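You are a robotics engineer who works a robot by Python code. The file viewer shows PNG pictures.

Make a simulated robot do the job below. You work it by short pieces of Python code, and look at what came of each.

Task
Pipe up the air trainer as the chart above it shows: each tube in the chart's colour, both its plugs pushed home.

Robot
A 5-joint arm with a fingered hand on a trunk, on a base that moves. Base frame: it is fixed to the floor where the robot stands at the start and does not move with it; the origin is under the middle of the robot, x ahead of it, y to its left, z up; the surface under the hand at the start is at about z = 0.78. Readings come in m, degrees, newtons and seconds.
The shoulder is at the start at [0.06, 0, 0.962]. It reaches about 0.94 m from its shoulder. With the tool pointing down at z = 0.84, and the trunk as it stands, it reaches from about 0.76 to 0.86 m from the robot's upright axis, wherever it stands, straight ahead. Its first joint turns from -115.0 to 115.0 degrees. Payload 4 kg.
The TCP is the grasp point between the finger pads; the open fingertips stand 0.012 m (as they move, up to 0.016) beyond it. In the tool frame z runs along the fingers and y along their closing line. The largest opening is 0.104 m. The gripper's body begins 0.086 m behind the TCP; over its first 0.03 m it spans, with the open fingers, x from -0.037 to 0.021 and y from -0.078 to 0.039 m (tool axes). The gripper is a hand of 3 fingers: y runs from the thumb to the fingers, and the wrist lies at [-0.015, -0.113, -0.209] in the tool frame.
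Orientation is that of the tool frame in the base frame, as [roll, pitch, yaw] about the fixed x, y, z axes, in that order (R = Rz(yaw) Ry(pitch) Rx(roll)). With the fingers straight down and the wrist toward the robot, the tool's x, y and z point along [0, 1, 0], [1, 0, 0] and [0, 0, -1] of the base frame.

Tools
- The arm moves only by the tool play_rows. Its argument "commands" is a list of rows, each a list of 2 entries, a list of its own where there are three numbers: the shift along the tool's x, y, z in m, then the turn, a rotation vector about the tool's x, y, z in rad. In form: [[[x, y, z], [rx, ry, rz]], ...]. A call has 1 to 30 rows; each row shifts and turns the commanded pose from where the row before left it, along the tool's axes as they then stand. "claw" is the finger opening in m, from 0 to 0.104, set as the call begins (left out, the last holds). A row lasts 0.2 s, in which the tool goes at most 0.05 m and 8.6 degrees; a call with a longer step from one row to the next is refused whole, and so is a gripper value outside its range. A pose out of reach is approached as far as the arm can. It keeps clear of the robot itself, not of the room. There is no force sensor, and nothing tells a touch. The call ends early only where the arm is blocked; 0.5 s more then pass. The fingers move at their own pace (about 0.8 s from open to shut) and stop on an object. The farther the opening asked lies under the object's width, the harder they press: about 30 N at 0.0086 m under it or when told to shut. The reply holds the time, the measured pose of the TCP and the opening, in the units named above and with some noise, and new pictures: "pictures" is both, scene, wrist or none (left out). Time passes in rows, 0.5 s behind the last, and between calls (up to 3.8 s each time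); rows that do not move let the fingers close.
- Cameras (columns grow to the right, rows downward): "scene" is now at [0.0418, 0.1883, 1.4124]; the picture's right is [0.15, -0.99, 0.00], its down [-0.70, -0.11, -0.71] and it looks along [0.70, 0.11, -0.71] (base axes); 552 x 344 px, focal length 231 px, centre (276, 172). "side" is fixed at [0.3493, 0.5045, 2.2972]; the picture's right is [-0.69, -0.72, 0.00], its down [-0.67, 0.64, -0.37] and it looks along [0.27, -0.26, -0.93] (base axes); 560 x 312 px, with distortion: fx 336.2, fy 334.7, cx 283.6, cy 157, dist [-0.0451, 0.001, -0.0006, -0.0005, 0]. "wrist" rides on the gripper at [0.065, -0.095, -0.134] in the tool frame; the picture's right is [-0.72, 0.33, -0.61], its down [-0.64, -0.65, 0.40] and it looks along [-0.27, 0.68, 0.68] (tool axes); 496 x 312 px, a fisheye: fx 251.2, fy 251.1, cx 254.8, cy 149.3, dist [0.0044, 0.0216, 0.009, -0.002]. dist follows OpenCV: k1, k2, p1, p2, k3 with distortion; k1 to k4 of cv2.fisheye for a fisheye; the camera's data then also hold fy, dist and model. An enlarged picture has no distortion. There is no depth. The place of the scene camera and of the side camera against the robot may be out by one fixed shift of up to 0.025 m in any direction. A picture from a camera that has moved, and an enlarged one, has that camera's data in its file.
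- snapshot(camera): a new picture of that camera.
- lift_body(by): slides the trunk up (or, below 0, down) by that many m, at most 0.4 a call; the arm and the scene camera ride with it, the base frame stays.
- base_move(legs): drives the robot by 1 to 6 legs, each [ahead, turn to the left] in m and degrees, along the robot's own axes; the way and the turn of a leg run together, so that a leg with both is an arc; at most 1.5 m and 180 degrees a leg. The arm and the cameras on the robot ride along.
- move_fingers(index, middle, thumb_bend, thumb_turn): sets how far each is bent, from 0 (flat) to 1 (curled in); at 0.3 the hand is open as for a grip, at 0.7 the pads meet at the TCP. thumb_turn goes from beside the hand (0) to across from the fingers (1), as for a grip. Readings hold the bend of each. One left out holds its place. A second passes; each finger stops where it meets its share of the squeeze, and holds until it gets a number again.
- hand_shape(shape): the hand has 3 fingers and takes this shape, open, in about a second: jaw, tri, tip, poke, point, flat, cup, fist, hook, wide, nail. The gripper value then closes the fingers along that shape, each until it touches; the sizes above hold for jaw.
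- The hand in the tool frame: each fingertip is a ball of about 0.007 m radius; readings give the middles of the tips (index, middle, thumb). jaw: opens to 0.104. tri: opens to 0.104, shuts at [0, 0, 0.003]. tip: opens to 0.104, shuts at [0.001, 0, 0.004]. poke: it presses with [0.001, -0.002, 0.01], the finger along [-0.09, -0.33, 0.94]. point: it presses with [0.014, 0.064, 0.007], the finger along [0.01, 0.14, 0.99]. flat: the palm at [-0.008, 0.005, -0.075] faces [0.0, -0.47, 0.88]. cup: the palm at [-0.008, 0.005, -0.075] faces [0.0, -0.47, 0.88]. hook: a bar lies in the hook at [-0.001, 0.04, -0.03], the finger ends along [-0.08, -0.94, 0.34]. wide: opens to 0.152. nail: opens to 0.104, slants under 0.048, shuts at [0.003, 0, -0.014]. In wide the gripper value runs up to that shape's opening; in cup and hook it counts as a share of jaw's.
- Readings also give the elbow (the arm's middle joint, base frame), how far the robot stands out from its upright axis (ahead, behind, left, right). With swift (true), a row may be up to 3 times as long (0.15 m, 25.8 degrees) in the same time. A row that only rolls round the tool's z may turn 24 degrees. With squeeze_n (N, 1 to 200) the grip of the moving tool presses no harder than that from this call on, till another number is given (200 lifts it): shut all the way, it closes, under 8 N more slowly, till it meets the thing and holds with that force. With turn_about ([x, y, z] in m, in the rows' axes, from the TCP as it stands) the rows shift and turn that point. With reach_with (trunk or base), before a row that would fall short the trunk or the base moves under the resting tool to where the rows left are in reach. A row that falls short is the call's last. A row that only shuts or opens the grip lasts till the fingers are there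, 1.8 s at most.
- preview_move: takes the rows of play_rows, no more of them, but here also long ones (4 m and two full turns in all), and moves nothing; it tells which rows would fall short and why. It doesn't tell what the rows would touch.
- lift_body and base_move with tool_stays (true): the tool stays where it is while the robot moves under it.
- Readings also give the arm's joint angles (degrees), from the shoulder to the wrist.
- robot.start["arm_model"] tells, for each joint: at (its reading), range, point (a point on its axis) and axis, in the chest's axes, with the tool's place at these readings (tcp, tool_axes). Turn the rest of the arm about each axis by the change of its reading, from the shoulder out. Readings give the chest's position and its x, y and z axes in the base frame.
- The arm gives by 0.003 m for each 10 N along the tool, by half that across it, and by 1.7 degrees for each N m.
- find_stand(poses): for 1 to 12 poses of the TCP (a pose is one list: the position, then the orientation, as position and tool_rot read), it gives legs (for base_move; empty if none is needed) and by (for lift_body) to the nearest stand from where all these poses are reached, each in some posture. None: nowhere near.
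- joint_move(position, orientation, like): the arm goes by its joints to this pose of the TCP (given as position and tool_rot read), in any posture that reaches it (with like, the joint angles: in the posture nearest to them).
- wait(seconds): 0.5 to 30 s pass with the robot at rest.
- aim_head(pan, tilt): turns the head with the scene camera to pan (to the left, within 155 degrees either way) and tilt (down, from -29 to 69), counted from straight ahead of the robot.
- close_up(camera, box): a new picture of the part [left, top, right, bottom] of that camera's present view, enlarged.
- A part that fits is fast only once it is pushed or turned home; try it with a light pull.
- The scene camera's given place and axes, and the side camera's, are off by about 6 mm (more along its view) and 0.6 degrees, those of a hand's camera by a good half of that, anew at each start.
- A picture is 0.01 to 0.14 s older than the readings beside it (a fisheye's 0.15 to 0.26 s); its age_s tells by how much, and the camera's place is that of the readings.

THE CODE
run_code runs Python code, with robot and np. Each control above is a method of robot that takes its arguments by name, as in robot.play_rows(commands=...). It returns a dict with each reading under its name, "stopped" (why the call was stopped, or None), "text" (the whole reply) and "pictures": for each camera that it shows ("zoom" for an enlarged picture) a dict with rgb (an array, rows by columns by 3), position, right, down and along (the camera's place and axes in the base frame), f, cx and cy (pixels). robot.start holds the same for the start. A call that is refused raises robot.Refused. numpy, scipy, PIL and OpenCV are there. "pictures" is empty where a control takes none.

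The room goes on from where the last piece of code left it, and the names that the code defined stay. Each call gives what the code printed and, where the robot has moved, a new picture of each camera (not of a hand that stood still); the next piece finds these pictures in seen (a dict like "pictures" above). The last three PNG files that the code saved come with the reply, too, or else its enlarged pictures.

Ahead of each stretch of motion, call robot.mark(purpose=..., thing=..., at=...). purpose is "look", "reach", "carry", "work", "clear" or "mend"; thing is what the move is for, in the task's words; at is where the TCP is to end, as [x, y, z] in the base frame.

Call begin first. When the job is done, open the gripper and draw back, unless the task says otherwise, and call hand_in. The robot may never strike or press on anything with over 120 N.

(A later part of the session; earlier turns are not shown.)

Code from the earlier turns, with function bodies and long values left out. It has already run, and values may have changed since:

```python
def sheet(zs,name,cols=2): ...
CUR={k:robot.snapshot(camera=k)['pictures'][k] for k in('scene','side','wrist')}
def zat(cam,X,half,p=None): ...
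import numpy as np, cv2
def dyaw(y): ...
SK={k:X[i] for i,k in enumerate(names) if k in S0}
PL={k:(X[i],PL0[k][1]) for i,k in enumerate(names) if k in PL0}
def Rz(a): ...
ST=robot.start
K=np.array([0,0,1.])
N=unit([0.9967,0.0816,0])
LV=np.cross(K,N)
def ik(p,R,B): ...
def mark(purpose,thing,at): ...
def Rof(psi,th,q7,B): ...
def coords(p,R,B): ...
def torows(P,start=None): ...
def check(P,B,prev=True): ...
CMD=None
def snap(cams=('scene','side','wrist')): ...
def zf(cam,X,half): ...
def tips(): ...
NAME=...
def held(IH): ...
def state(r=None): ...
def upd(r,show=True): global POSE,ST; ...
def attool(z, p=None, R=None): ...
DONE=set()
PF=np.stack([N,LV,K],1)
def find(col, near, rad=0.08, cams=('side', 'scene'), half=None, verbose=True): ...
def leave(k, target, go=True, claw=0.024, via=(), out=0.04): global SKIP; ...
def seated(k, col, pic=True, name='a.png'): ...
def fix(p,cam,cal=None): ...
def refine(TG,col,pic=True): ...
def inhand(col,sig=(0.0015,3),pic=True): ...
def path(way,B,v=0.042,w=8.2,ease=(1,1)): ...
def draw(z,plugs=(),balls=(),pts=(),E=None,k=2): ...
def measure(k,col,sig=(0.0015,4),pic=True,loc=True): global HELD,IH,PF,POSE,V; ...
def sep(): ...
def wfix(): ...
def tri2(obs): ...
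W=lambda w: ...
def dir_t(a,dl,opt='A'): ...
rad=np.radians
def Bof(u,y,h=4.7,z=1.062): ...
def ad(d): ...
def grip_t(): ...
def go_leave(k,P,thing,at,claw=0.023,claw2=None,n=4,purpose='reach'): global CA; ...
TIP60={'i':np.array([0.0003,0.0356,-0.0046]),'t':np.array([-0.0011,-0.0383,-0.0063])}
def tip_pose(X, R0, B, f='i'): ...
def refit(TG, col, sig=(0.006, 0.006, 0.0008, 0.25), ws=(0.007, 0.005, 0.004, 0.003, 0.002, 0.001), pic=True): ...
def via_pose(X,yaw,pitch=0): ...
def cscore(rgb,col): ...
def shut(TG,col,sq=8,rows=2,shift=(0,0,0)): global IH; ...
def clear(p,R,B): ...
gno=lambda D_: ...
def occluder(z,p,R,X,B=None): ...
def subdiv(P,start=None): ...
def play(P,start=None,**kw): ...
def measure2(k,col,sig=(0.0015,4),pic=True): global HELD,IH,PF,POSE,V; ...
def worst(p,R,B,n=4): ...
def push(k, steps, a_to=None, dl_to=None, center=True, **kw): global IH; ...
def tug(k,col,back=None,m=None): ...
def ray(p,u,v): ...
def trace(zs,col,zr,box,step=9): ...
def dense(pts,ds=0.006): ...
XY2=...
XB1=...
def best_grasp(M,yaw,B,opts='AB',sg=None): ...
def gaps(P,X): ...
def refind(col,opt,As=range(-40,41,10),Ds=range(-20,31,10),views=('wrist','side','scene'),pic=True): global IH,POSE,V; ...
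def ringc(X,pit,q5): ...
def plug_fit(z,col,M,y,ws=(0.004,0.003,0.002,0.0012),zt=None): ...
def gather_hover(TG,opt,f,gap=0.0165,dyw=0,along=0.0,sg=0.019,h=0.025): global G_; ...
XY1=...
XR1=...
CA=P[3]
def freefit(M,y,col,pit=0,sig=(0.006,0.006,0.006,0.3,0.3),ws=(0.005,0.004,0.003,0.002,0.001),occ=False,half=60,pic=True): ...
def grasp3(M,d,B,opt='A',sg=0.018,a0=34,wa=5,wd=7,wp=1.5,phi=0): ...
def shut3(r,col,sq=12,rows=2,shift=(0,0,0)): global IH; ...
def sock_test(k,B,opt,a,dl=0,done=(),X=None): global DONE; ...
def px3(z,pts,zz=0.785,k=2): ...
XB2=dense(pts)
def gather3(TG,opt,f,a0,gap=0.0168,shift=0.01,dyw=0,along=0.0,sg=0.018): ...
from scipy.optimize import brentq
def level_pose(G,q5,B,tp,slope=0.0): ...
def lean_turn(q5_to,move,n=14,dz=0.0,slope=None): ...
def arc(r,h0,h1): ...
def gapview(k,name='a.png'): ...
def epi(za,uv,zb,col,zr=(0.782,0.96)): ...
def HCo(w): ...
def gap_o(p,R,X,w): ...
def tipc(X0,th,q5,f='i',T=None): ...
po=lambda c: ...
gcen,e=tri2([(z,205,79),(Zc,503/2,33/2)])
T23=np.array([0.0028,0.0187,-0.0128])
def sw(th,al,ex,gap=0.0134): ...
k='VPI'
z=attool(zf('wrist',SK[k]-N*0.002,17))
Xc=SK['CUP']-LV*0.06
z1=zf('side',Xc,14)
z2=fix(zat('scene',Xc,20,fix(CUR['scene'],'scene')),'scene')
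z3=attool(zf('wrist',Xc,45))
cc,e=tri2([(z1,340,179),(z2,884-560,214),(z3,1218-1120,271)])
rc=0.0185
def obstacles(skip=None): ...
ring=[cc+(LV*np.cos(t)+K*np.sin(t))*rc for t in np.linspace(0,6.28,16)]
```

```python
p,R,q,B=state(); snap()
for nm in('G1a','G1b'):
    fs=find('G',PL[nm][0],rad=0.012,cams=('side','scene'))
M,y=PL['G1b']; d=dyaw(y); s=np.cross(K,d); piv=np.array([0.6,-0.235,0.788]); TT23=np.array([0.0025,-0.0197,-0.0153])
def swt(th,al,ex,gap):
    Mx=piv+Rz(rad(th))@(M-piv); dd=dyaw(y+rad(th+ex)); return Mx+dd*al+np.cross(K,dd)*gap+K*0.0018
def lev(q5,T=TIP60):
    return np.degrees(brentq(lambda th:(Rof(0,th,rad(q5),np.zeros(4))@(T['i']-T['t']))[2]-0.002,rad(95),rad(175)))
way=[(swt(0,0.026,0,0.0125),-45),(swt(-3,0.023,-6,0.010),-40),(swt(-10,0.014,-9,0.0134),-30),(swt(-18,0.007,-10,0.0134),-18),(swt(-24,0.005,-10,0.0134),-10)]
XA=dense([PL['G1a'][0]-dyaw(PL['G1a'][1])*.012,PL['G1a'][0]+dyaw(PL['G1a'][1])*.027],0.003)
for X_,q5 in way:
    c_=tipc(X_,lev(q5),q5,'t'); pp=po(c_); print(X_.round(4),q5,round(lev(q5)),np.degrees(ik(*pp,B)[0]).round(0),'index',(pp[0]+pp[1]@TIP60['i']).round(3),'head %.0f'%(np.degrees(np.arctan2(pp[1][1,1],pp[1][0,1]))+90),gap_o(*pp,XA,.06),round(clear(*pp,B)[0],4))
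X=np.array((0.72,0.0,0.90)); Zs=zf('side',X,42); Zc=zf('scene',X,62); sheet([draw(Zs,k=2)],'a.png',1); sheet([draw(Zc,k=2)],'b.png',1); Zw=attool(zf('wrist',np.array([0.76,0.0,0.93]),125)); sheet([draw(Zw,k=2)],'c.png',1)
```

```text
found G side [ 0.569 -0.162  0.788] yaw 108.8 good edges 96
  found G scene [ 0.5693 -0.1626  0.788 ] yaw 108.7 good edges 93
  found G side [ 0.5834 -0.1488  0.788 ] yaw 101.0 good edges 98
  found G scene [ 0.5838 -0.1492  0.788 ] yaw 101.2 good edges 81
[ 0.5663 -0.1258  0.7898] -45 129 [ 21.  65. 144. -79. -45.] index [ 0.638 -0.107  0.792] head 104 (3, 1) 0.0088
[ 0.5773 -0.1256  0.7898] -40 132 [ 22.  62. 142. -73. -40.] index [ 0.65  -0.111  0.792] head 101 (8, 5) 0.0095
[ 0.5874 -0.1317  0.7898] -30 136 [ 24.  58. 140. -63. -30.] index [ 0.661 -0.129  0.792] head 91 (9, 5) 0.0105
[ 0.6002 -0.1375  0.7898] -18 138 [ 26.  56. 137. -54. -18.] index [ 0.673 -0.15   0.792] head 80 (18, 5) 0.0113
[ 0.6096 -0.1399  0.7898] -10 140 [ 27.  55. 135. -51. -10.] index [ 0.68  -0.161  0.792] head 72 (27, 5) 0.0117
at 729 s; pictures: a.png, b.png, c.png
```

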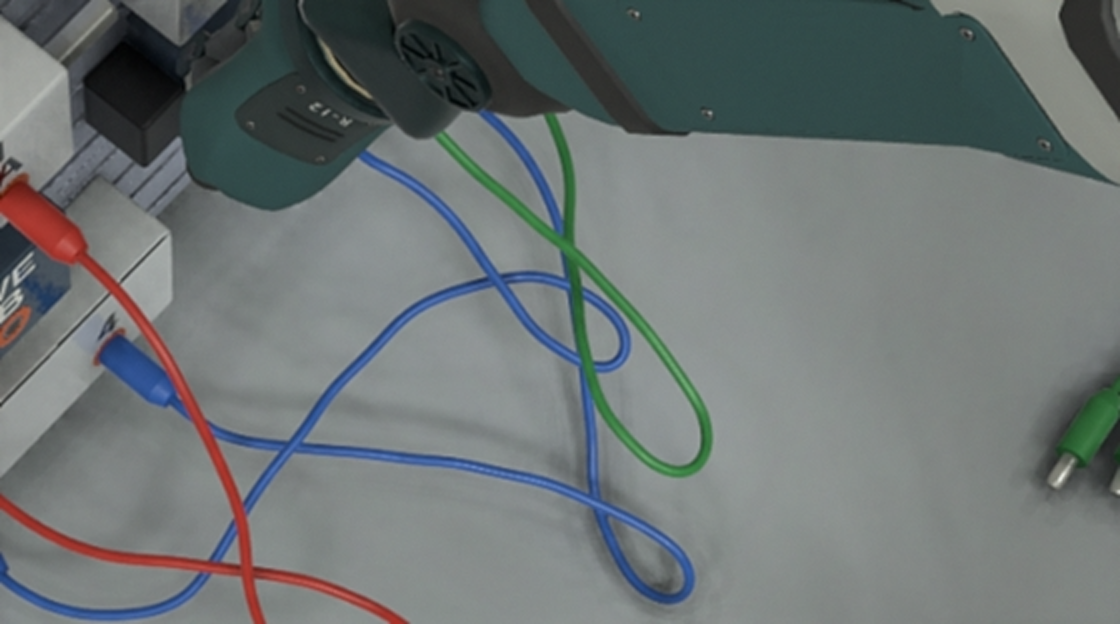

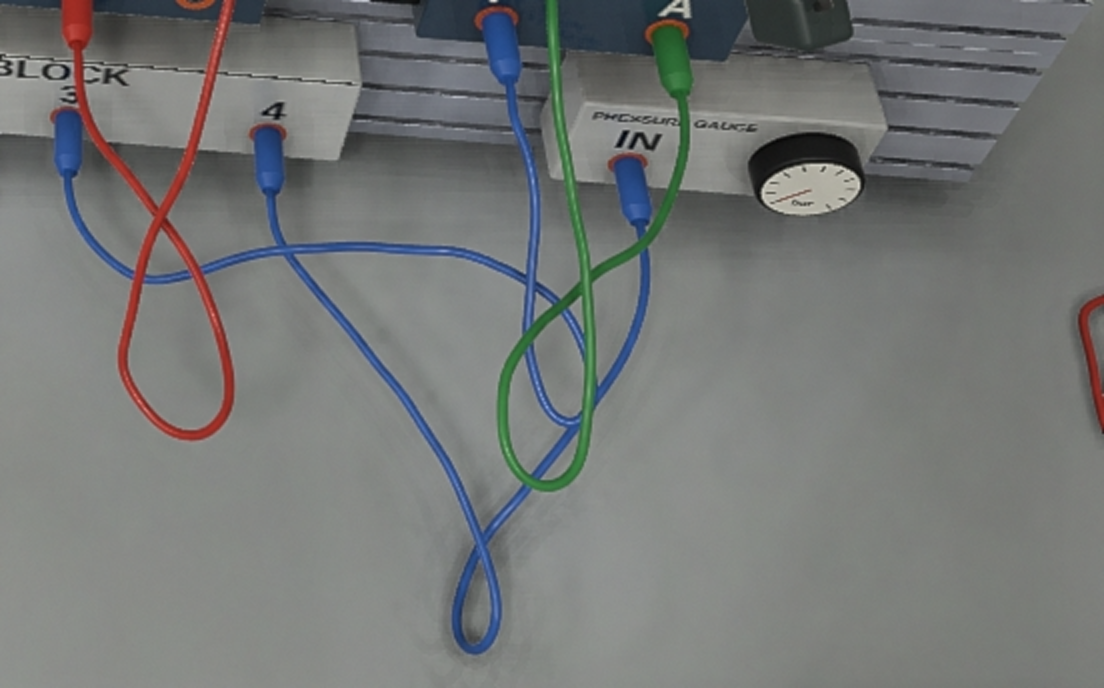

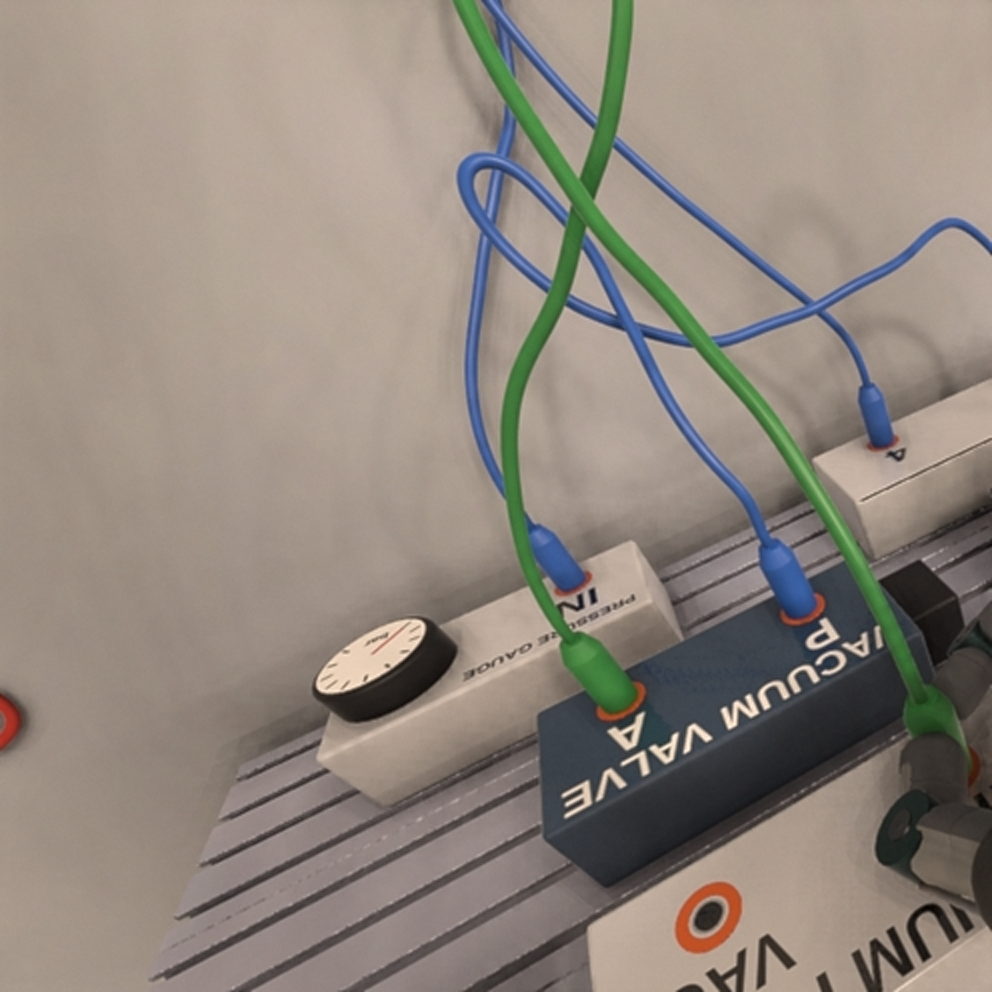

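```python
pts=[SK['VPI']-N*.032]
for a,b in[((450,145),(555,60)),((570,245),(575,200)),((660,345),(590,330)),((705,430),(585,450)),((680,472),(540,488)),((600,400),(505,380)),((575,270),(570,295)),((565,160),(660,225))]:
    X_,e=tri2([(Zs,a[0]/2,a[1]/2),(Zc,b[0]/2,b[1]/2)]); pts.append(X_); print(X_.round(3),e)
pts.append(SK['VVA']-N*.032); XG2=dense(pts); print(len(XG2)*.006); XL=np.vstack([XY2,XB1,XY1,XR1,XB2,XG2])
sheet([draw(Zw,pts=XG2[::2],k=1),draw(Zs,pts=XG2[::2],k=1),draw(Zc,pts=XG2[::2],k=1)],'a.png',3)
way[0]=(way[0][0],-40); way[1]=(way[1][0],-37)
cs=[tipc(X_,lev(q5),q5,'t') for X_,q5 in way]; ch=cs[0]+[0,0,0.025,rad(3),0]
P=leave(k,ch,go=False,via=[W([0.75,-0.05,1.065,148,-100]),W([0.66,-0.13,0.95,146,-65])],out=0.042)
print([gap_o(*x,XL,.04)[0] for x in P]); print([round(clear(*x,B)[1]*1000) for x in P])
```

```text
[0.753 0.03  1.029] [array([ 0.8, -1.2]), array([-1.3,  0.3])]
[0.706 0.022 1.014] [array([ 0.3, -0.5]), array([-0.5,  0.1])]
[0.667 0.017 0.995] [array([ 2. , -3.1]), array([-3.5,  0.7])]
[0.647 0.011 0.952] [array([ 3. , -4.8]), array([-5.5,  1. ])]
[0.65  0.016 0.915] [array([ 1.8, -3.2]), array([-3.5,  0.8])]
[0.681 0.027 0.934] [array([-1. ,  1.8]), array([ 1.8, -0.5])]
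[0.719 0.001 0.937] [array([-1.7,  2.8]), array([ 2.9, -0.6])]
[ 0.749 -0.028  0.944] [array([ 2.3, -3. ]), array([-3.5,  0.5])]
0.444
rows 17 min table 0.036 panel 0.006 far 0.000 qmin [  -6.    8.  116.  -67. -112.] qmax [ 22.  55. 148.  10. -40.]
would fall short: row 14, 15, 16, 17 (row 14: joint 3 at its end (1 is at the shoulder); short by 0.012 m and 3.0 degrees; another posture of the arm reaches the last pose; with reach_with the robot looks for a place from which the rows are in reach)
[17, 17, 26, 7, 15, 23, 32, 40, 51, 59, 60, 60, 63, 64, 70, 76, 80]
[2, 8, 26, 26, 38, 53, 65, 76, 89, 105, 100, 100, 106, 119, 136, 139, 142]
at 729 s; pictures: scene, wrist, side, a.png
```

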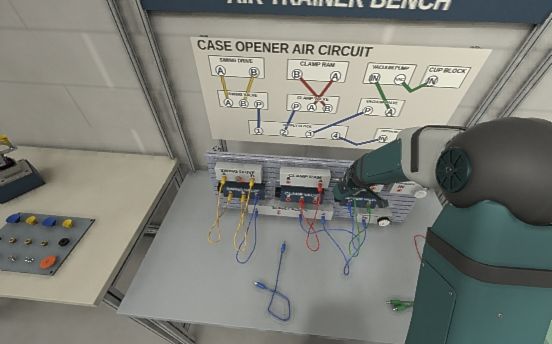

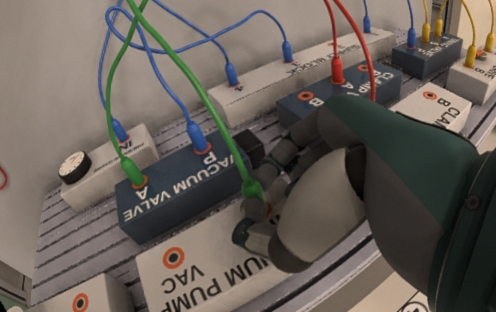

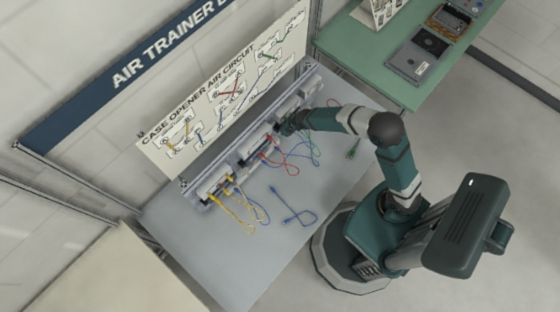

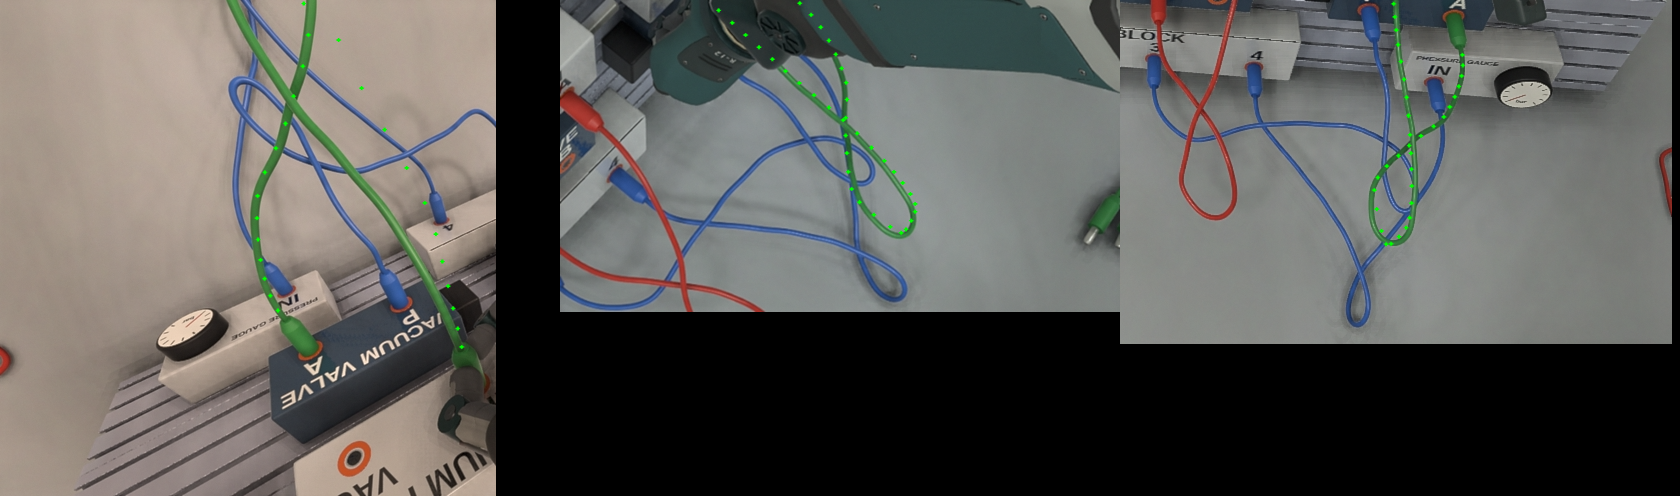

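```python
XG2[:22,2]-=np.interp(np.arange(22),[0,4,12,21],[0,0.006,0.022,0.022]); XL=np.vstack([XY2,XB1,XY1,XR1,XB2,XG2])
ch=cs[0]+[0.003,0,0.022,rad(4),0]
P=leave(k,ch,go=False,via=[W([0.755,-0.06,1.065,150,-100]),W([0.675,-0.14,0.94,152,-65]),W([0.62,-0.135,0.845,143,-46])],out=0.042)
print([gap_o(*x,XL,.04)[0] for x in P]); print([round(clear(*x,B)[1]*1000) for x in P]); print([round(np.degrees(ik(*x,B)[0][2])) for x in P])
if robot.preview_move(commands=torows(P))['text'].startswith('every'):
    go_leave(k,P,'first plug of the last green tube',ch[:3],claw2=0.06); upd(robot.wait(seconds=0.5),show=False)
    TG=refine(PL['G1b'],'G',pic=False); TGa=refine(PL['G1a'],'G'); seated('VPI','G',pic=False)
```

```text
rows 17 min table 0.034 panel 0.006 far 0.000 qmin [  -6.   10.  116.  -64. -112.] qmax [ 23.  55. 146.  13. -40.]
every row is in reach
[17, 17, 26, 17, 30, 42, 51, 59, 67, 58, 53, 57, 71, 73, 75, 79, 81]
[2, 8, 25, 24, 38, 51, 63, 74, 89, 88, 82, 85, 99, 119, 131, 136, 138]
[116, 118, 124, 126, 127, 127, 129, 130, 131, 132, 134, 136, 139, 142, 145, 146, 146]
  t 734.5 p [ 0.6066 -0.1219  0.813 ] q [ 22.  54. 146. -64. -40.] sep 74.4 give mm [-1.1 -0.6  5.1]
  refine mm [-0.1  0.5 -0.4] deg -0.1 edges 54 res 0.41
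  refine mm [ 0.   0.6 -0.3] deg 0.0 edges 33 res 0.29
  seated VPI [('side', [-0.5, -0.4], 77), ('scene', [-0.7, -0.2], 78)]
at 735 s; pictures: scene, wrist, side, a.png
```

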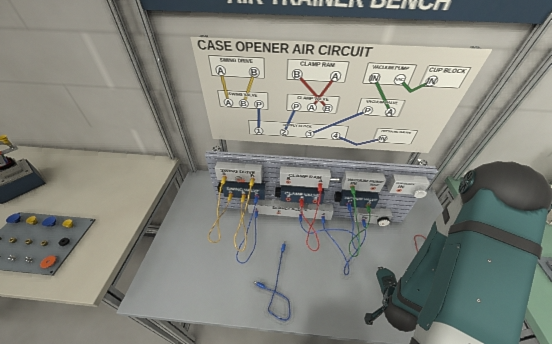

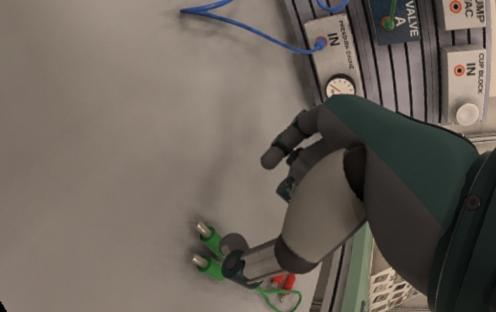

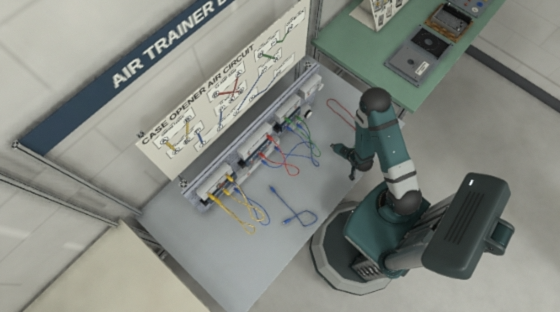

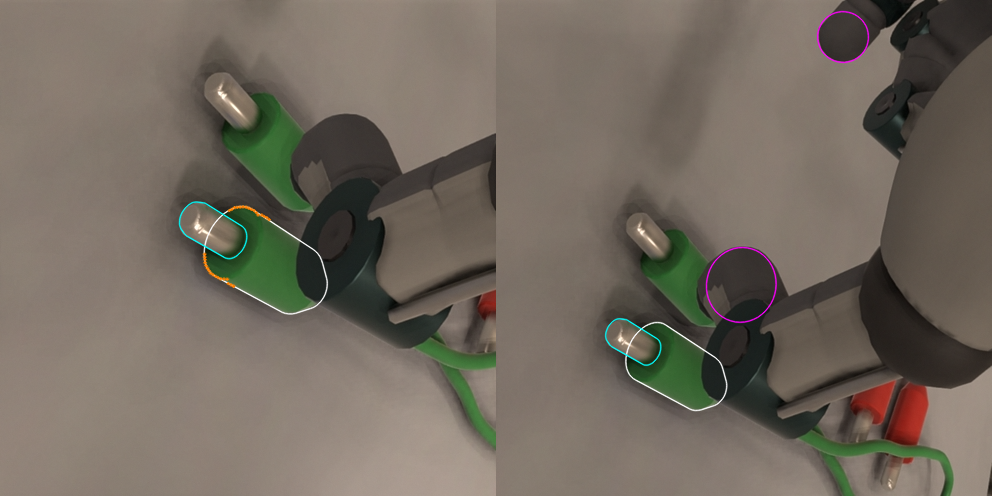

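```python
p,R,q,B=state(); print(B,np.array(ST['fingertips'])[[0,2]]); M,y=TG[0]*[1,1,0]+[0,0,0.788],TG[1]; c0=coords(p,R,B)
way=[(swt(0,0.026,0,0.0125),-40),(swt(-3,0.023,-6,0.010),-37),(swt(-10,0.014,-9,0.0134),-30),(swt(-18,0.007,-10,0.0134),-20)]
cs=[tipc(X_,lev(q5),q5,'t') for X_,q5 in way]
P=path([c0,cs[0]+[0.0005,0,0.011,rad(1.5),0],cs[0]],B,v=0.014); Pb=path(cs,B,v=0.010,ease=(1,0))
T2_={'i':T23,'t':TT23}
P2=[po(tipc(swt(-24,0.005,-10,0.0134),(lev(-13)+lev(-13,T2_))/2,-13,T=TIP60['t']*.3+TT23*.7)),po(tipc(swt(-27,0.004,-10,0.0134),lev(-10,T2_),-10,T=TT23))]
print([np.degrees(coords(*x,B)[3:]).round(0) for x in Pb+P2],[(x[0]+x[1]@T23).round(4) for x in P2])
if check(P+Pb+P2,B):
    mark('reach','first plug of the last green tube',P2[-1][0]); play(P+Pb); play(P2,start=Pb[-1],claw=0.023,squeeze_n=12)
    upd(robot.wait(seconds=0.5),show=False); snap(); T=tips(); y2=y+rad(-37); d2=dyaw(y2); M2=T[2]-np.cross(K,d2)*0.0134-d2*0.004; M2[2]=0.788
    r1=freefit(M2,y2,'G',0,sig=(0.008,0.008,0.001,0.3,0.1),ws=(0.008,0.006,0.004,0.003,0.002,0.001),occ=True); r1=freefit(r1[0],r1[1],'G',r1[2],sig=(0.006,0.006,0.001,0.3,0.1),occ=True)
```

```text
[0.2244 0.0119 1.1814 0.0233] [[-0.0003  0.0366 -0.0055]
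 [ 0.0004 -0.0378 -0.0073]]
[array([132., -39.]), array([133., -36.]), array([135., -31.]), array([137., -26.]), array([138., -20.]), array([137., -13.]), array([136., -10.])] [array([ 0.6523, -0.1498,  0.7935]), array([ 0.6507, -0.1531,  0.7918])]
rows 11 min table 0.001 panel 0.125 far 0.000 qmin [ 22.  55. 137. -74. -40.] qmax [ 28.  63. 146. -55. -10.]
every row is in reach
  t 737.4 p [ 0.6387 -0.1433  0.7866] q [ 26.  56. 137. -55. -20.] sep 74.3 give mm [ 0.2 -0.4  1.1]
  t 738.4 p [ 0.6335 -0.1516  0.7763] q [ 28.  60. 137. -60. -10.] sep 42.9 give mm [ 0.4  0.2 -1. ]
  free [ 0.6206 -0.1538  0.788 ] yaw 65.0 pitch -0.1 edges 24 res 0.48 tips [[14.0, -27.2, 4.5], [8.4, 9.2, 1.2]]
  free [ 0.6202 -0.1544  0.788 ] yaw 64.9 pitch 0.0 edges 24 res 0.43 tips [[14.7, -27.2, 4.4], [9.0, 9.2, 1.2]]
at 739 s; pictures: scene, wrist, side, a.png
```

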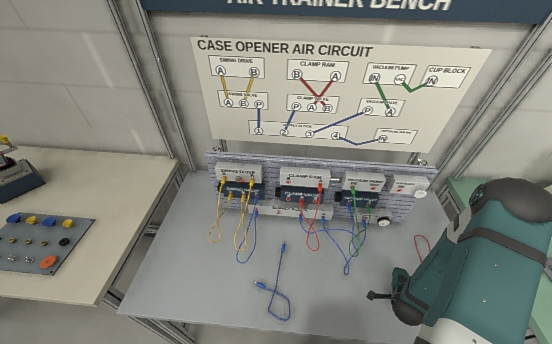

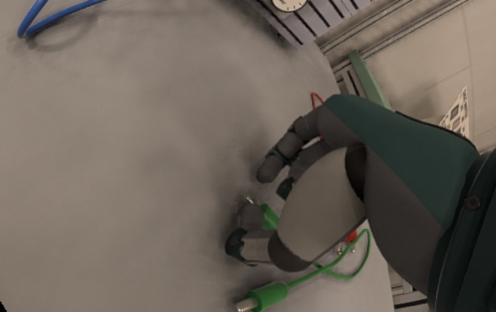

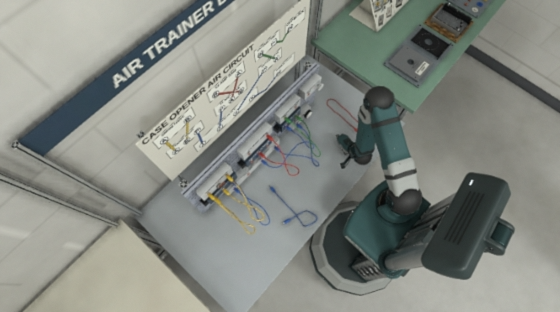

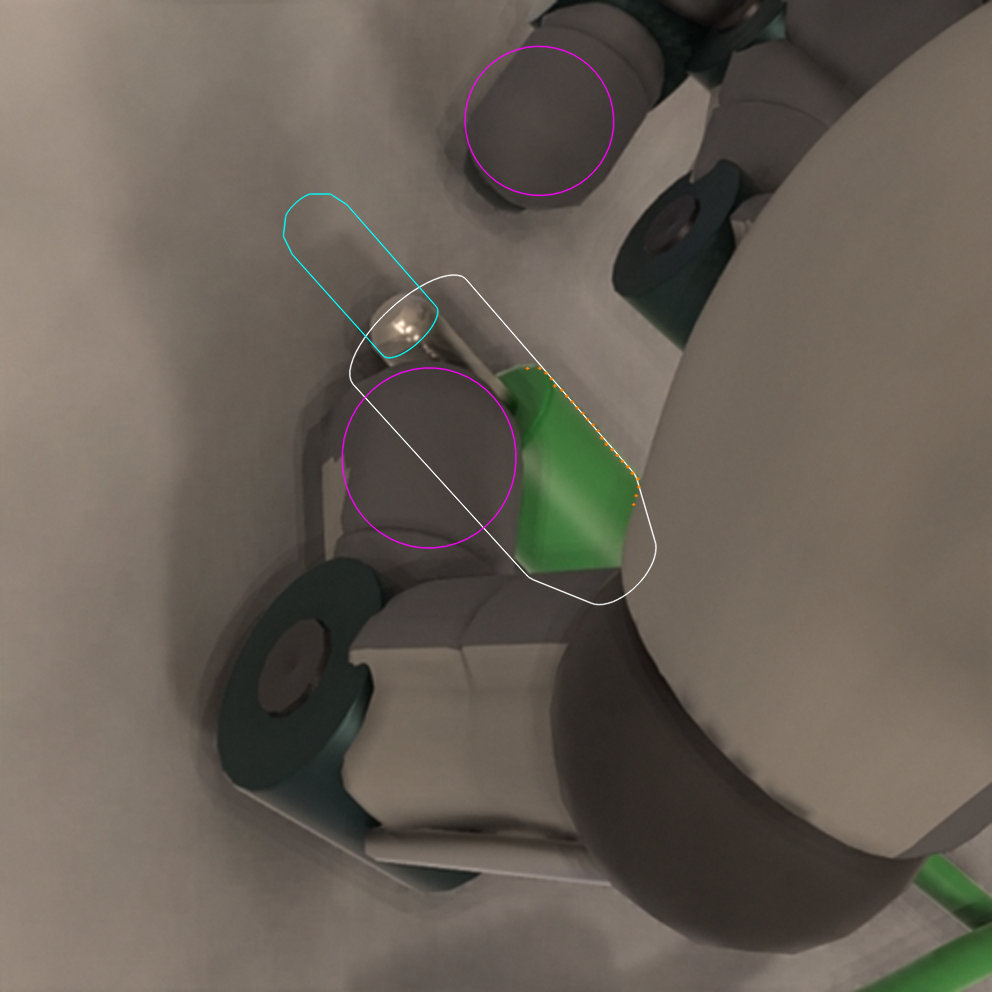

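```python
M2=r1[0]-dyaw(r1[1])*0.013
r1=freefit(M2,r1[1],'G',0,sig=(0.004,0.004,0.001,0.2,0.1),ws=(0.004,0.003,0.002,0.001),occ=False); r1=freefit(r1[0],r1[1],'G',r1[2],sig=(0.004,0.004,0.001,0.2,0.1),ws=(0.002,0.001),occ=False) 
X=np.array([0.61,-0.2,0.79]); sheet([draw(attool(zf('wrist',np.array([0.595,-0.185,0.79]),110)),k=2)],'b.png',1); sheet([draw(zf('side',X,36),k=1),draw(zf('scene',X,50),k=1)],'c.png',2)
```

```text
free [ 0.6155 -0.1651  0.7878] yaw 64.7 pitch -0.2 edges 31 res 0.44 tips [[26.4, -26.8, 4.7], [20.6, 9.5, 1.5]]
  free [ 0.6156 -0.1652  0.7877] yaw 64.7 pitch -0.1 edges 31 res 0.37 tips [[26.5, -26.7, 4.8], [20.7, 9.7, 1.6]]
at 739 s; pictures: a.png, b.png, c.png
```

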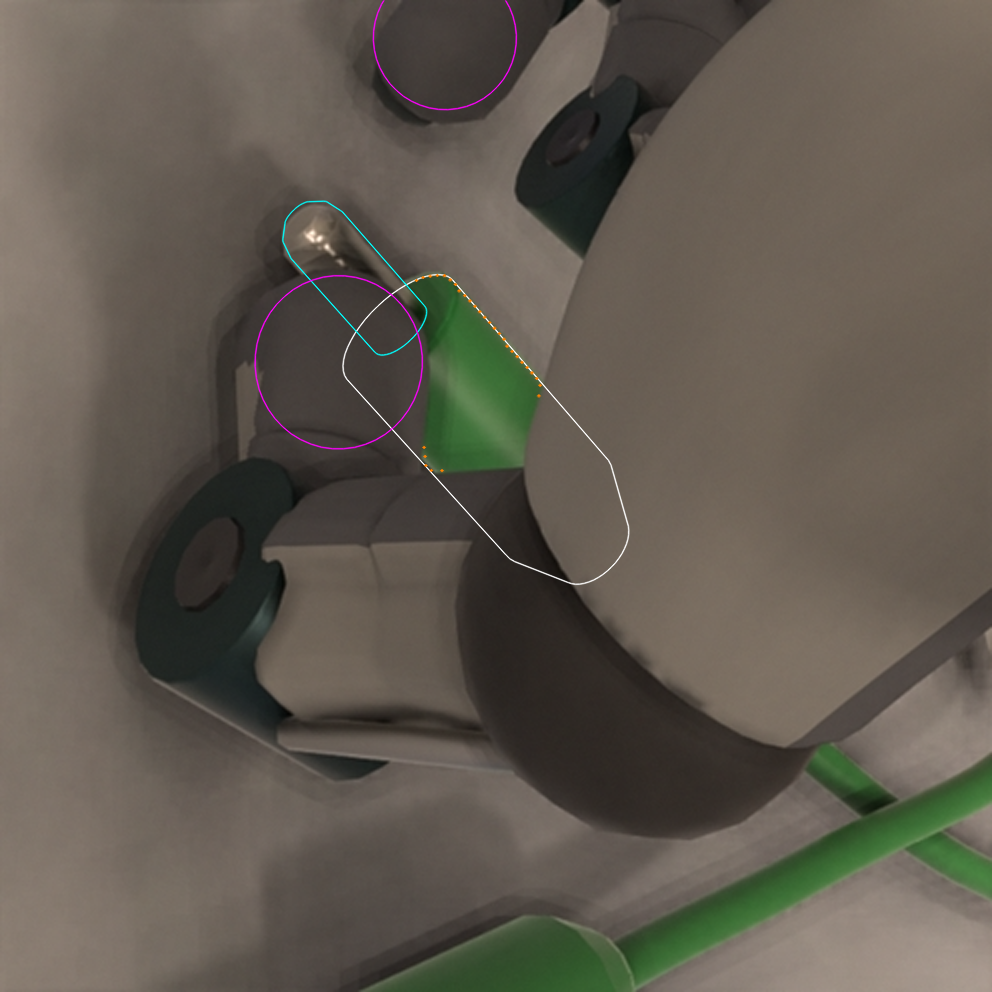

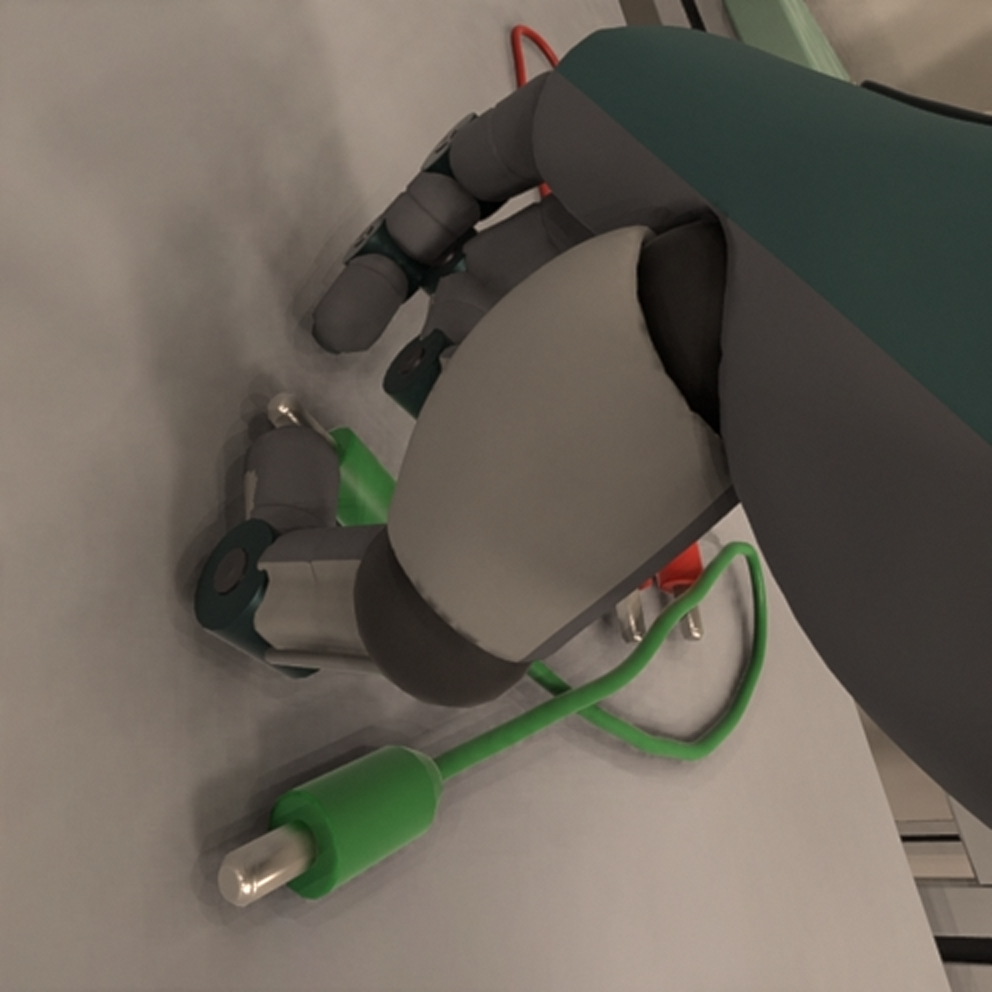

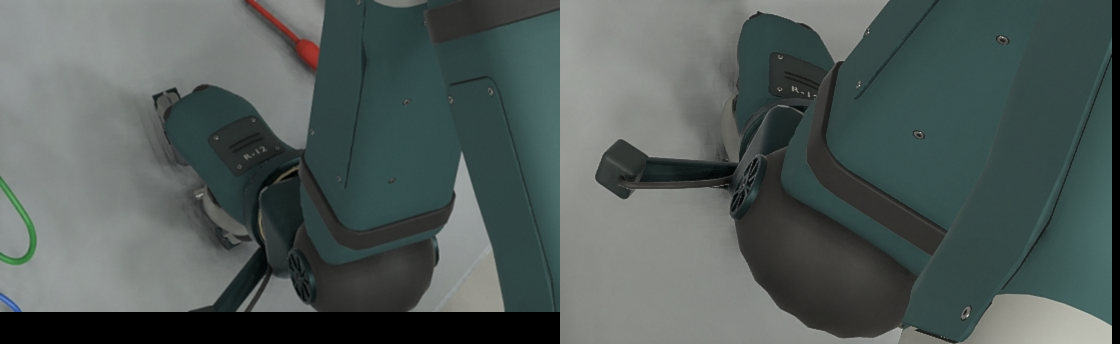

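```python
za=attool(zf('wrist',PL['G1a'][0],60)); Ta=plug_fit(za,'G',*PL['G1a'],ws=(0.008,0.006,0.004,0.003,0.002,0.0012)); print(Ta[0],np.degrees(Ta[1]))
XA=dense([Ta[0]-dyaw(Ta[1])*.012,Ta[0]+dyaw(Ta[1])*.012],0.003)
p,R,q,B=state(); tp=np.array(ST['fingertips']); Tn={'i':tp[0],'t':tp[2]}; M,y,_=r1; M[2]=0.788; d=dyaw(y); s=np.cross(K,d)
def levz(q5,T,dz=0.0): return np.degrees(brentq(lambda th:(Rof(0,th,rad(q5),np.zeros(4))@(T['i']-T['t']))[2]-dz,rad(95),rad(175)))
cs=[coords(p,R,B),tipc(M+d*0.020+s*0.0142+K*0.0015,levz(-8,Tn,0.002),-8,T=tp[2]),tipc(M+d*0.008+s*0.0148+K*0.001,levz(-4,Tn,0.001),-4,T=tp[2]),tipc(M-d*0.0025+s*0.0148+K*0.0005,levz(-1,Tn,0.0005),-1,T=tp[2])]
P=path(cs,B,v=0.009); print([gap_o(*x,XA,.023) for x in P],((P[-1][0]+tp[[0,2]]@P[-1][1].T-M)@np.stack([d,s,K],1)*1000).round(1))
if check(P,B):
    mark('reach','first plug of the last green tube',P[-1][0]); play(P); upd(robot.wait(seconds=0.5),show=False); snap()
    r1=freefit(M,y,'G',0,sig=(0.004,0.004,0.001,0.2,0.1),ws=(0.005,0.004,0.003,0.002,0.001),occ=False)
```

```text
[ 0.5691 -0.1613  0.788 ] 109.26942495508345
[(23, 5), (18, 5), (12, 5), (9, 5), (7, 5)] [[ -4.2 -22.1   1. ]
 [ -2.5  14.8   0.5]]
rows 5 min table 0.001 panel 0.149 far 0.000 qmin [ 28.  58. 136. -58.  -9.] qmax [ 33.  59. 137. -53.  -1.]
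every row is in reach
  t 740.7 p [ 0.6154 -0.1728  0.7733] q [ 33.  58. 136. -53.  -1.] sep 37.4 give mm [-1.4 -0.6 -0.9]
  free [ 0.6128 -0.1666  0.7872] yaw 75.2 pitch 3.7 edges 91 res 0.55 tips [[-7.9, -22.5, 1.7], [1.2, 13.7, 0.3]]
at 741 s; pictures: scene, wrist, side, a.png
```

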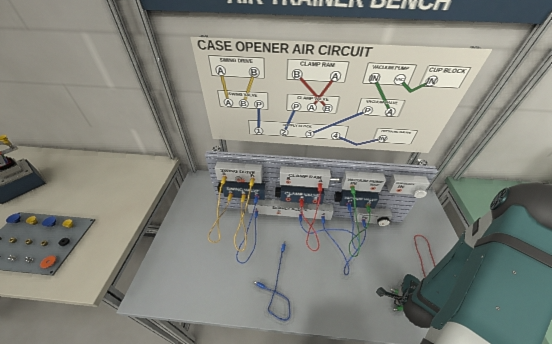

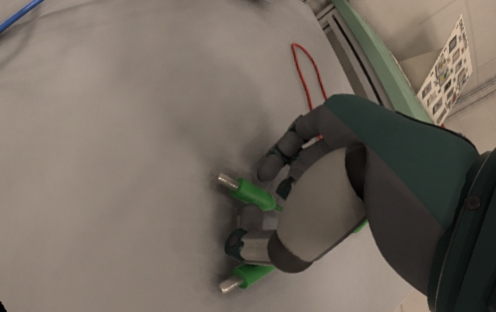

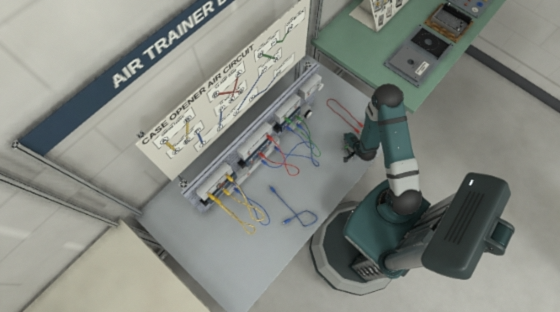

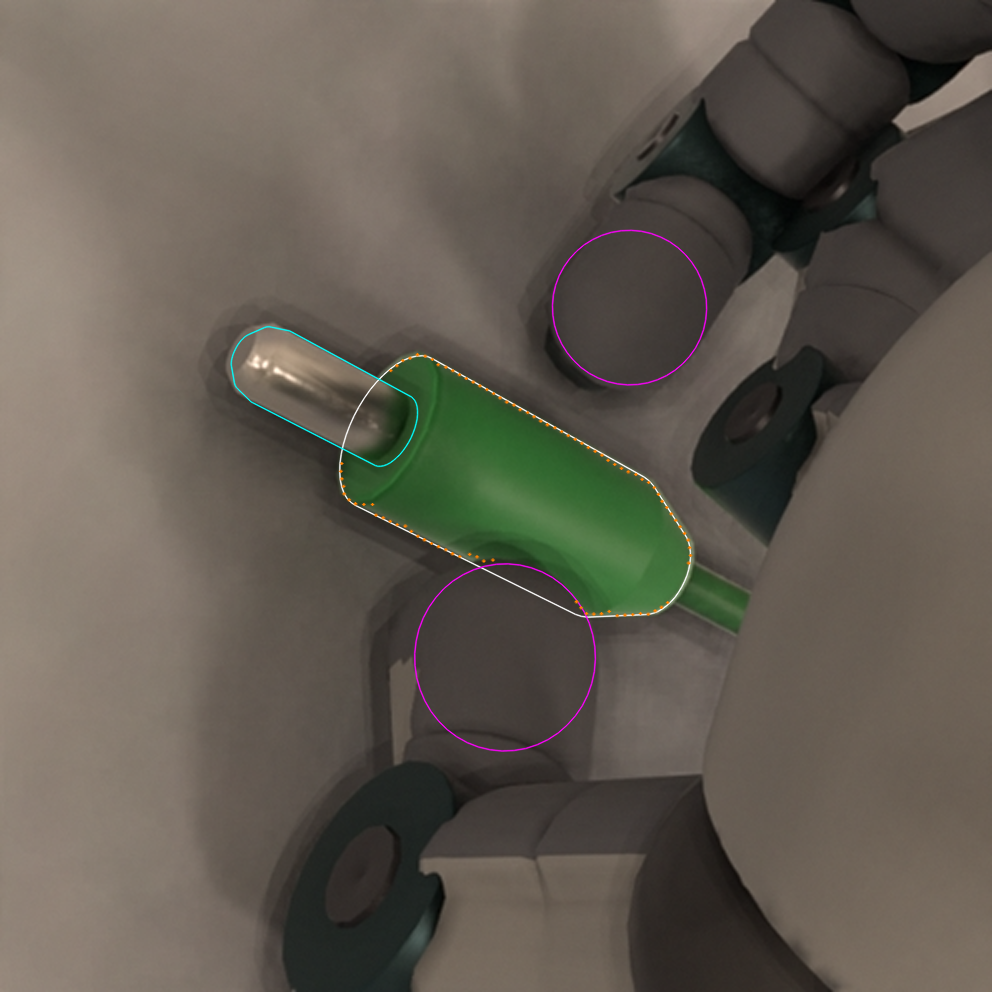

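```python
shut3(r1,'G',sq=8,shift=(0.8,0.5,-0.3))
if 19<sep()<29 and 15<grip_t()[1]*1000<21.5:
    P=lean_turn(50,arc(0.06,72,25),n=11,slope=0.0,dz=0.0006)
    if check(P,B):
        mark('carry','green plug to socket '+NAME['CUP'],P[-1][0]); play(P); upd(robot.wait(seconds=0.5),show=False); wfix()
        g,sg=grip_t(); n=dir_t(27,-5,'B'); IH=(g+n*sg,n); IH=inhand('G',sig=(0.003,12))
```

```text
t 742.5 p [ 0.6162 -0.1722  0.7725] q [ 33.  58. 136. -53.  -1.] sep 24.2 give mm [-0.4 -1.  -1.4]
  sep 24.2 [[0.0047, 0.0099, -0.0149], [0.0032, -0.0142, -0.0161]]
  fit: moved mm [3.1 0.  0.7] turned 3.7 pose [ 0.6 -0.5  1.3] edges [('wrist', 73, 4, 1.26), ('side', 59, 6, 0.58), ('scene', 38, 3, 0.81)] tip sd [0.4 0.3 0.8]
  a -2.5 delta -8.9 sg 16.9 off [0.1 0.3 1.3]
   head 58 a 1 [ 0.618 -0.17   0.774] [ 33.  58. 136. -53.   1.] [0.001 0.182]
   head 46 a 11 [ 0.625 -0.155  0.774] [ 31.  59. 137. -56.  17.] [0.001 0.185]
   head 36 a 22 [ 0.638 -0.142  0.774] [ 30.  62. 137. -62.  33.] [0.001 0.181]
   head 27 a 34 [ 0.652 -0.132  0.775] [ 28.  67. 136. -72.  48.] [0.   0.17]
   head 25 a 36 [ 0.654 -0.131  0.775] [ 28.  68. 136. -73.  50.] [0.    0.168]
   G0 [ 0.6165 -0.1678  0.7891] slope -0.012
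rows 11 min table 0.000 panel 0.168 far 0.000 qmin [ 28.  58. 136. -73.   1.] qmax [ 33.  68. 137. -53.  50.]
every row is in reach
  t 745.1 p [ 0.6535 -0.131   0.7749] q [ 28.  68. 136. -73.  50.] sep 22.6 give mm [-0.9  0.5  0.1]
  fit: moved mm [0.4 0.9 1. ] turned 11.9 pose [-0.1 -0.9  1.4] edges [('wrist', 72, 3, 0.62), ('side', 77, 6, 0.7), ('scene', 46, 23, 0.53)] tip sd [0.5 0.5 1.2]
  a 16.6 delta -10.6 sg 18.7 off [-0.4  0.2  1.5]
at 746 s; pictures: scene, wrist, side, a.png
```

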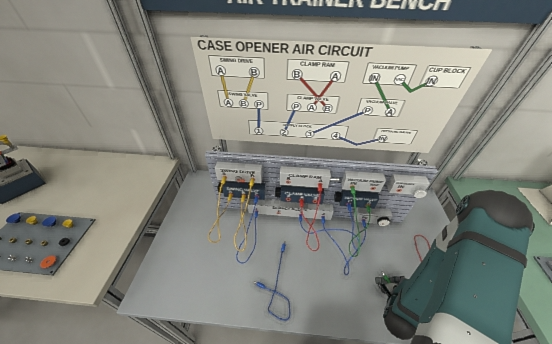

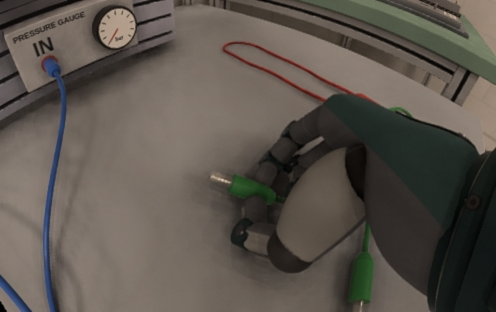

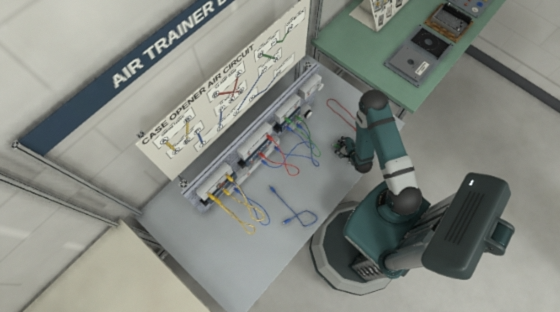

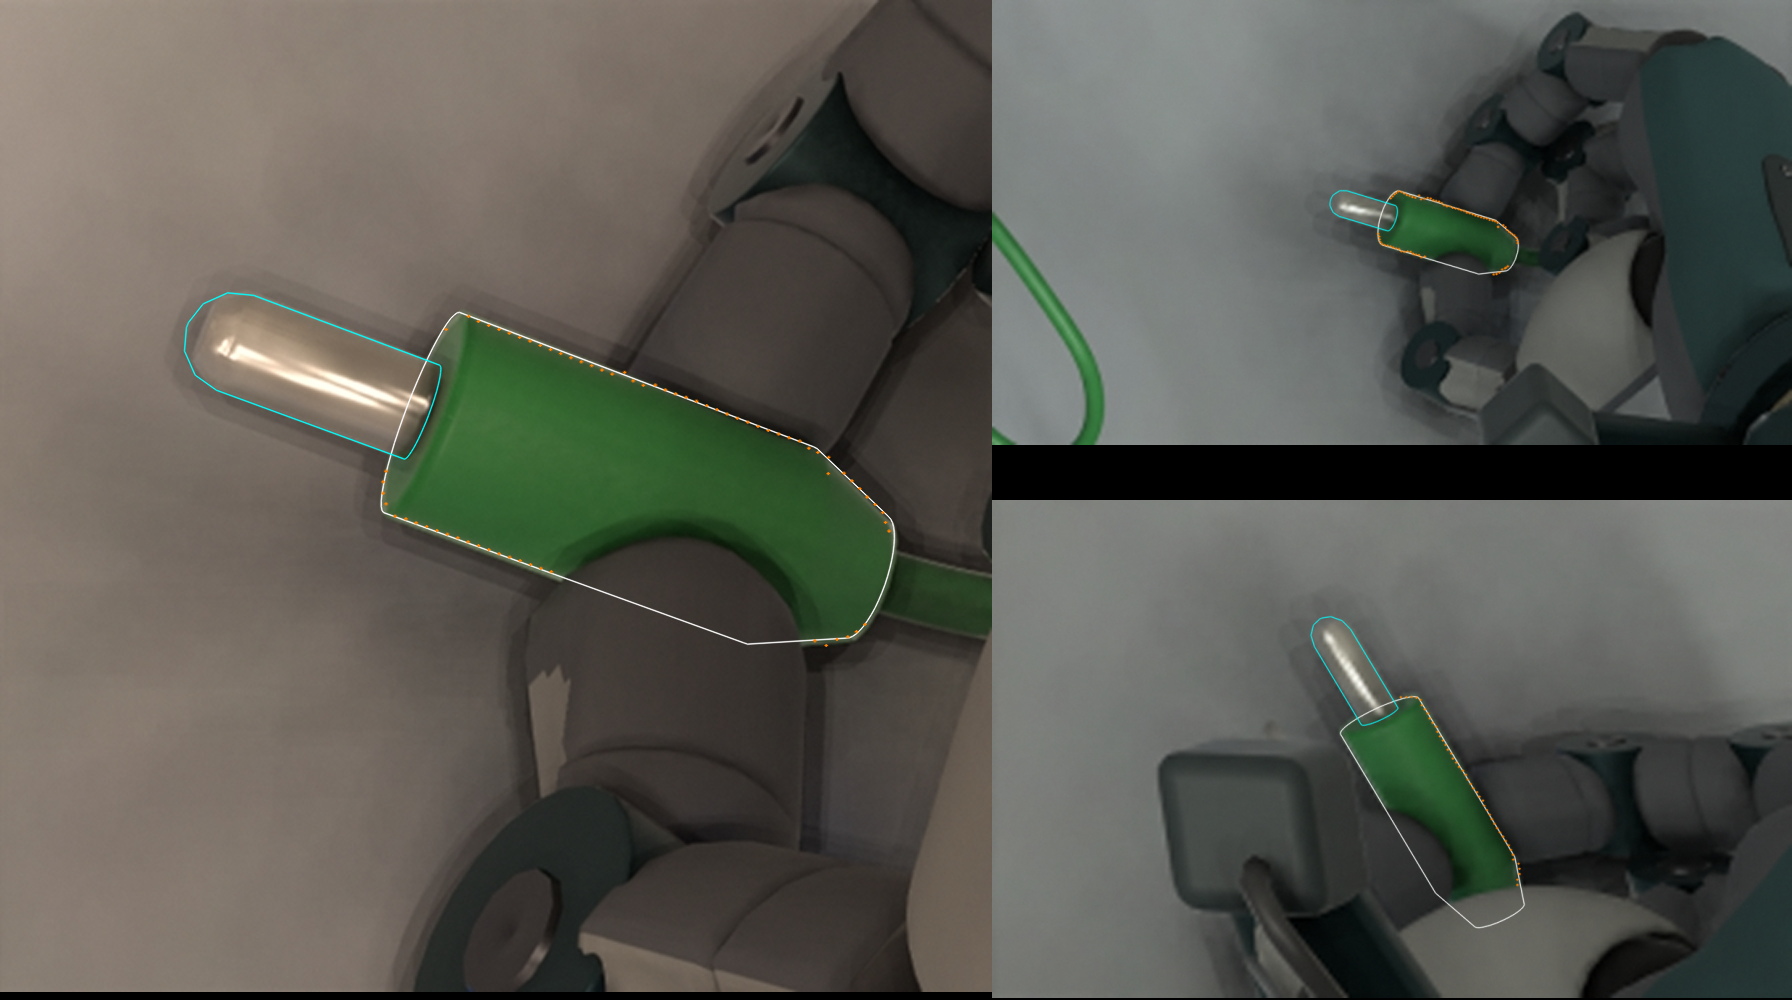

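```python
p,R,q,B=state(); c0=coords(p,R,B); cE=c0+np.r_[dyaw(rad(8))*0.06,0,0]
P=path([c0,cE],B,v=0.02)
if check(P,B):
    mark('carry','green plug to socket '+NAME['CUP'],P[-1][0]); play(P); IH=inhand('G',sig=(0.002,6),pic=False); F,d=held(IH); print(F,np.degrees(np.arctan2(d[1],d[0])),np.degrees(np.arcsin(d[2])))
    mark('mend','green plug tilted in the pinch',P[-1][0]); play([CMD]*2,start=CMD,claw=0.016); upd(robot.wait(seconds=0.5),show=False); snap()
    y=np.arctan2(d[1],d[0]); M=F-d*0.015; M[2]=0.788
    r1=freefit(M,y,'G',0,sig=(0.004,0.004,0.001,0.2,0.15),ws=(0.005,0.004,0.003,0.002,0.001),occ=True); fs=find('G',r1[0],rad=0.02)
```

```text
rows 5 min table 0.002 panel 0.115 far 0.000 qmin [ 24.  65. 129. -72.  50.] qmax [ 28.  67. 135. -64.  50.]
every row is in reach
  t 747.0 p [ 0.7143 -0.1236  0.774 ] q [ 24.  66. 128. -63.  50.] sep 23.6 give mm [ 1.6 -0.2 -2.2]
  fit: moved mm [ 0.4 -0.5 -0.9] turned 0.5 pose [ 0.3 -0.7  1.4] edges [('wrist', 71, 1, 0.72), ('side', 77, 4, 0.72), ('scene', 41, 4, 0.24)] tip sd [0.6 0.4 1. ]
  a 16.2 delta -10.9 sg 18.4 off [-0.2  0.1  0.8]
[ 0.7222 -0.1144  0.7948] 41.533702211329434 19.294636130886417
  t 748.5 p [ 0.7152 -0.1235  0.7742] q [ 24.  66. 128. -63.  50.] sep 31.0 give mm [ 2.4 -0.2 -2. ]
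  free [ 0.7106 -0.1226  0.7866] yaw 50.0 pitch 1.5 edges 77 res 0.80 tips [[-6.7, -15.7, 1.6], [1.6, 14.6, 1.8]]
  found G side [ 0.7108 -0.1242  0.788 ] yaw 50.1 good edges 83
  found G scene [ 0.7131 -0.121   0.788 ] yaw -130.7 good edges 40
at 749 s; pictures: scene, wrist, side, a.png
```

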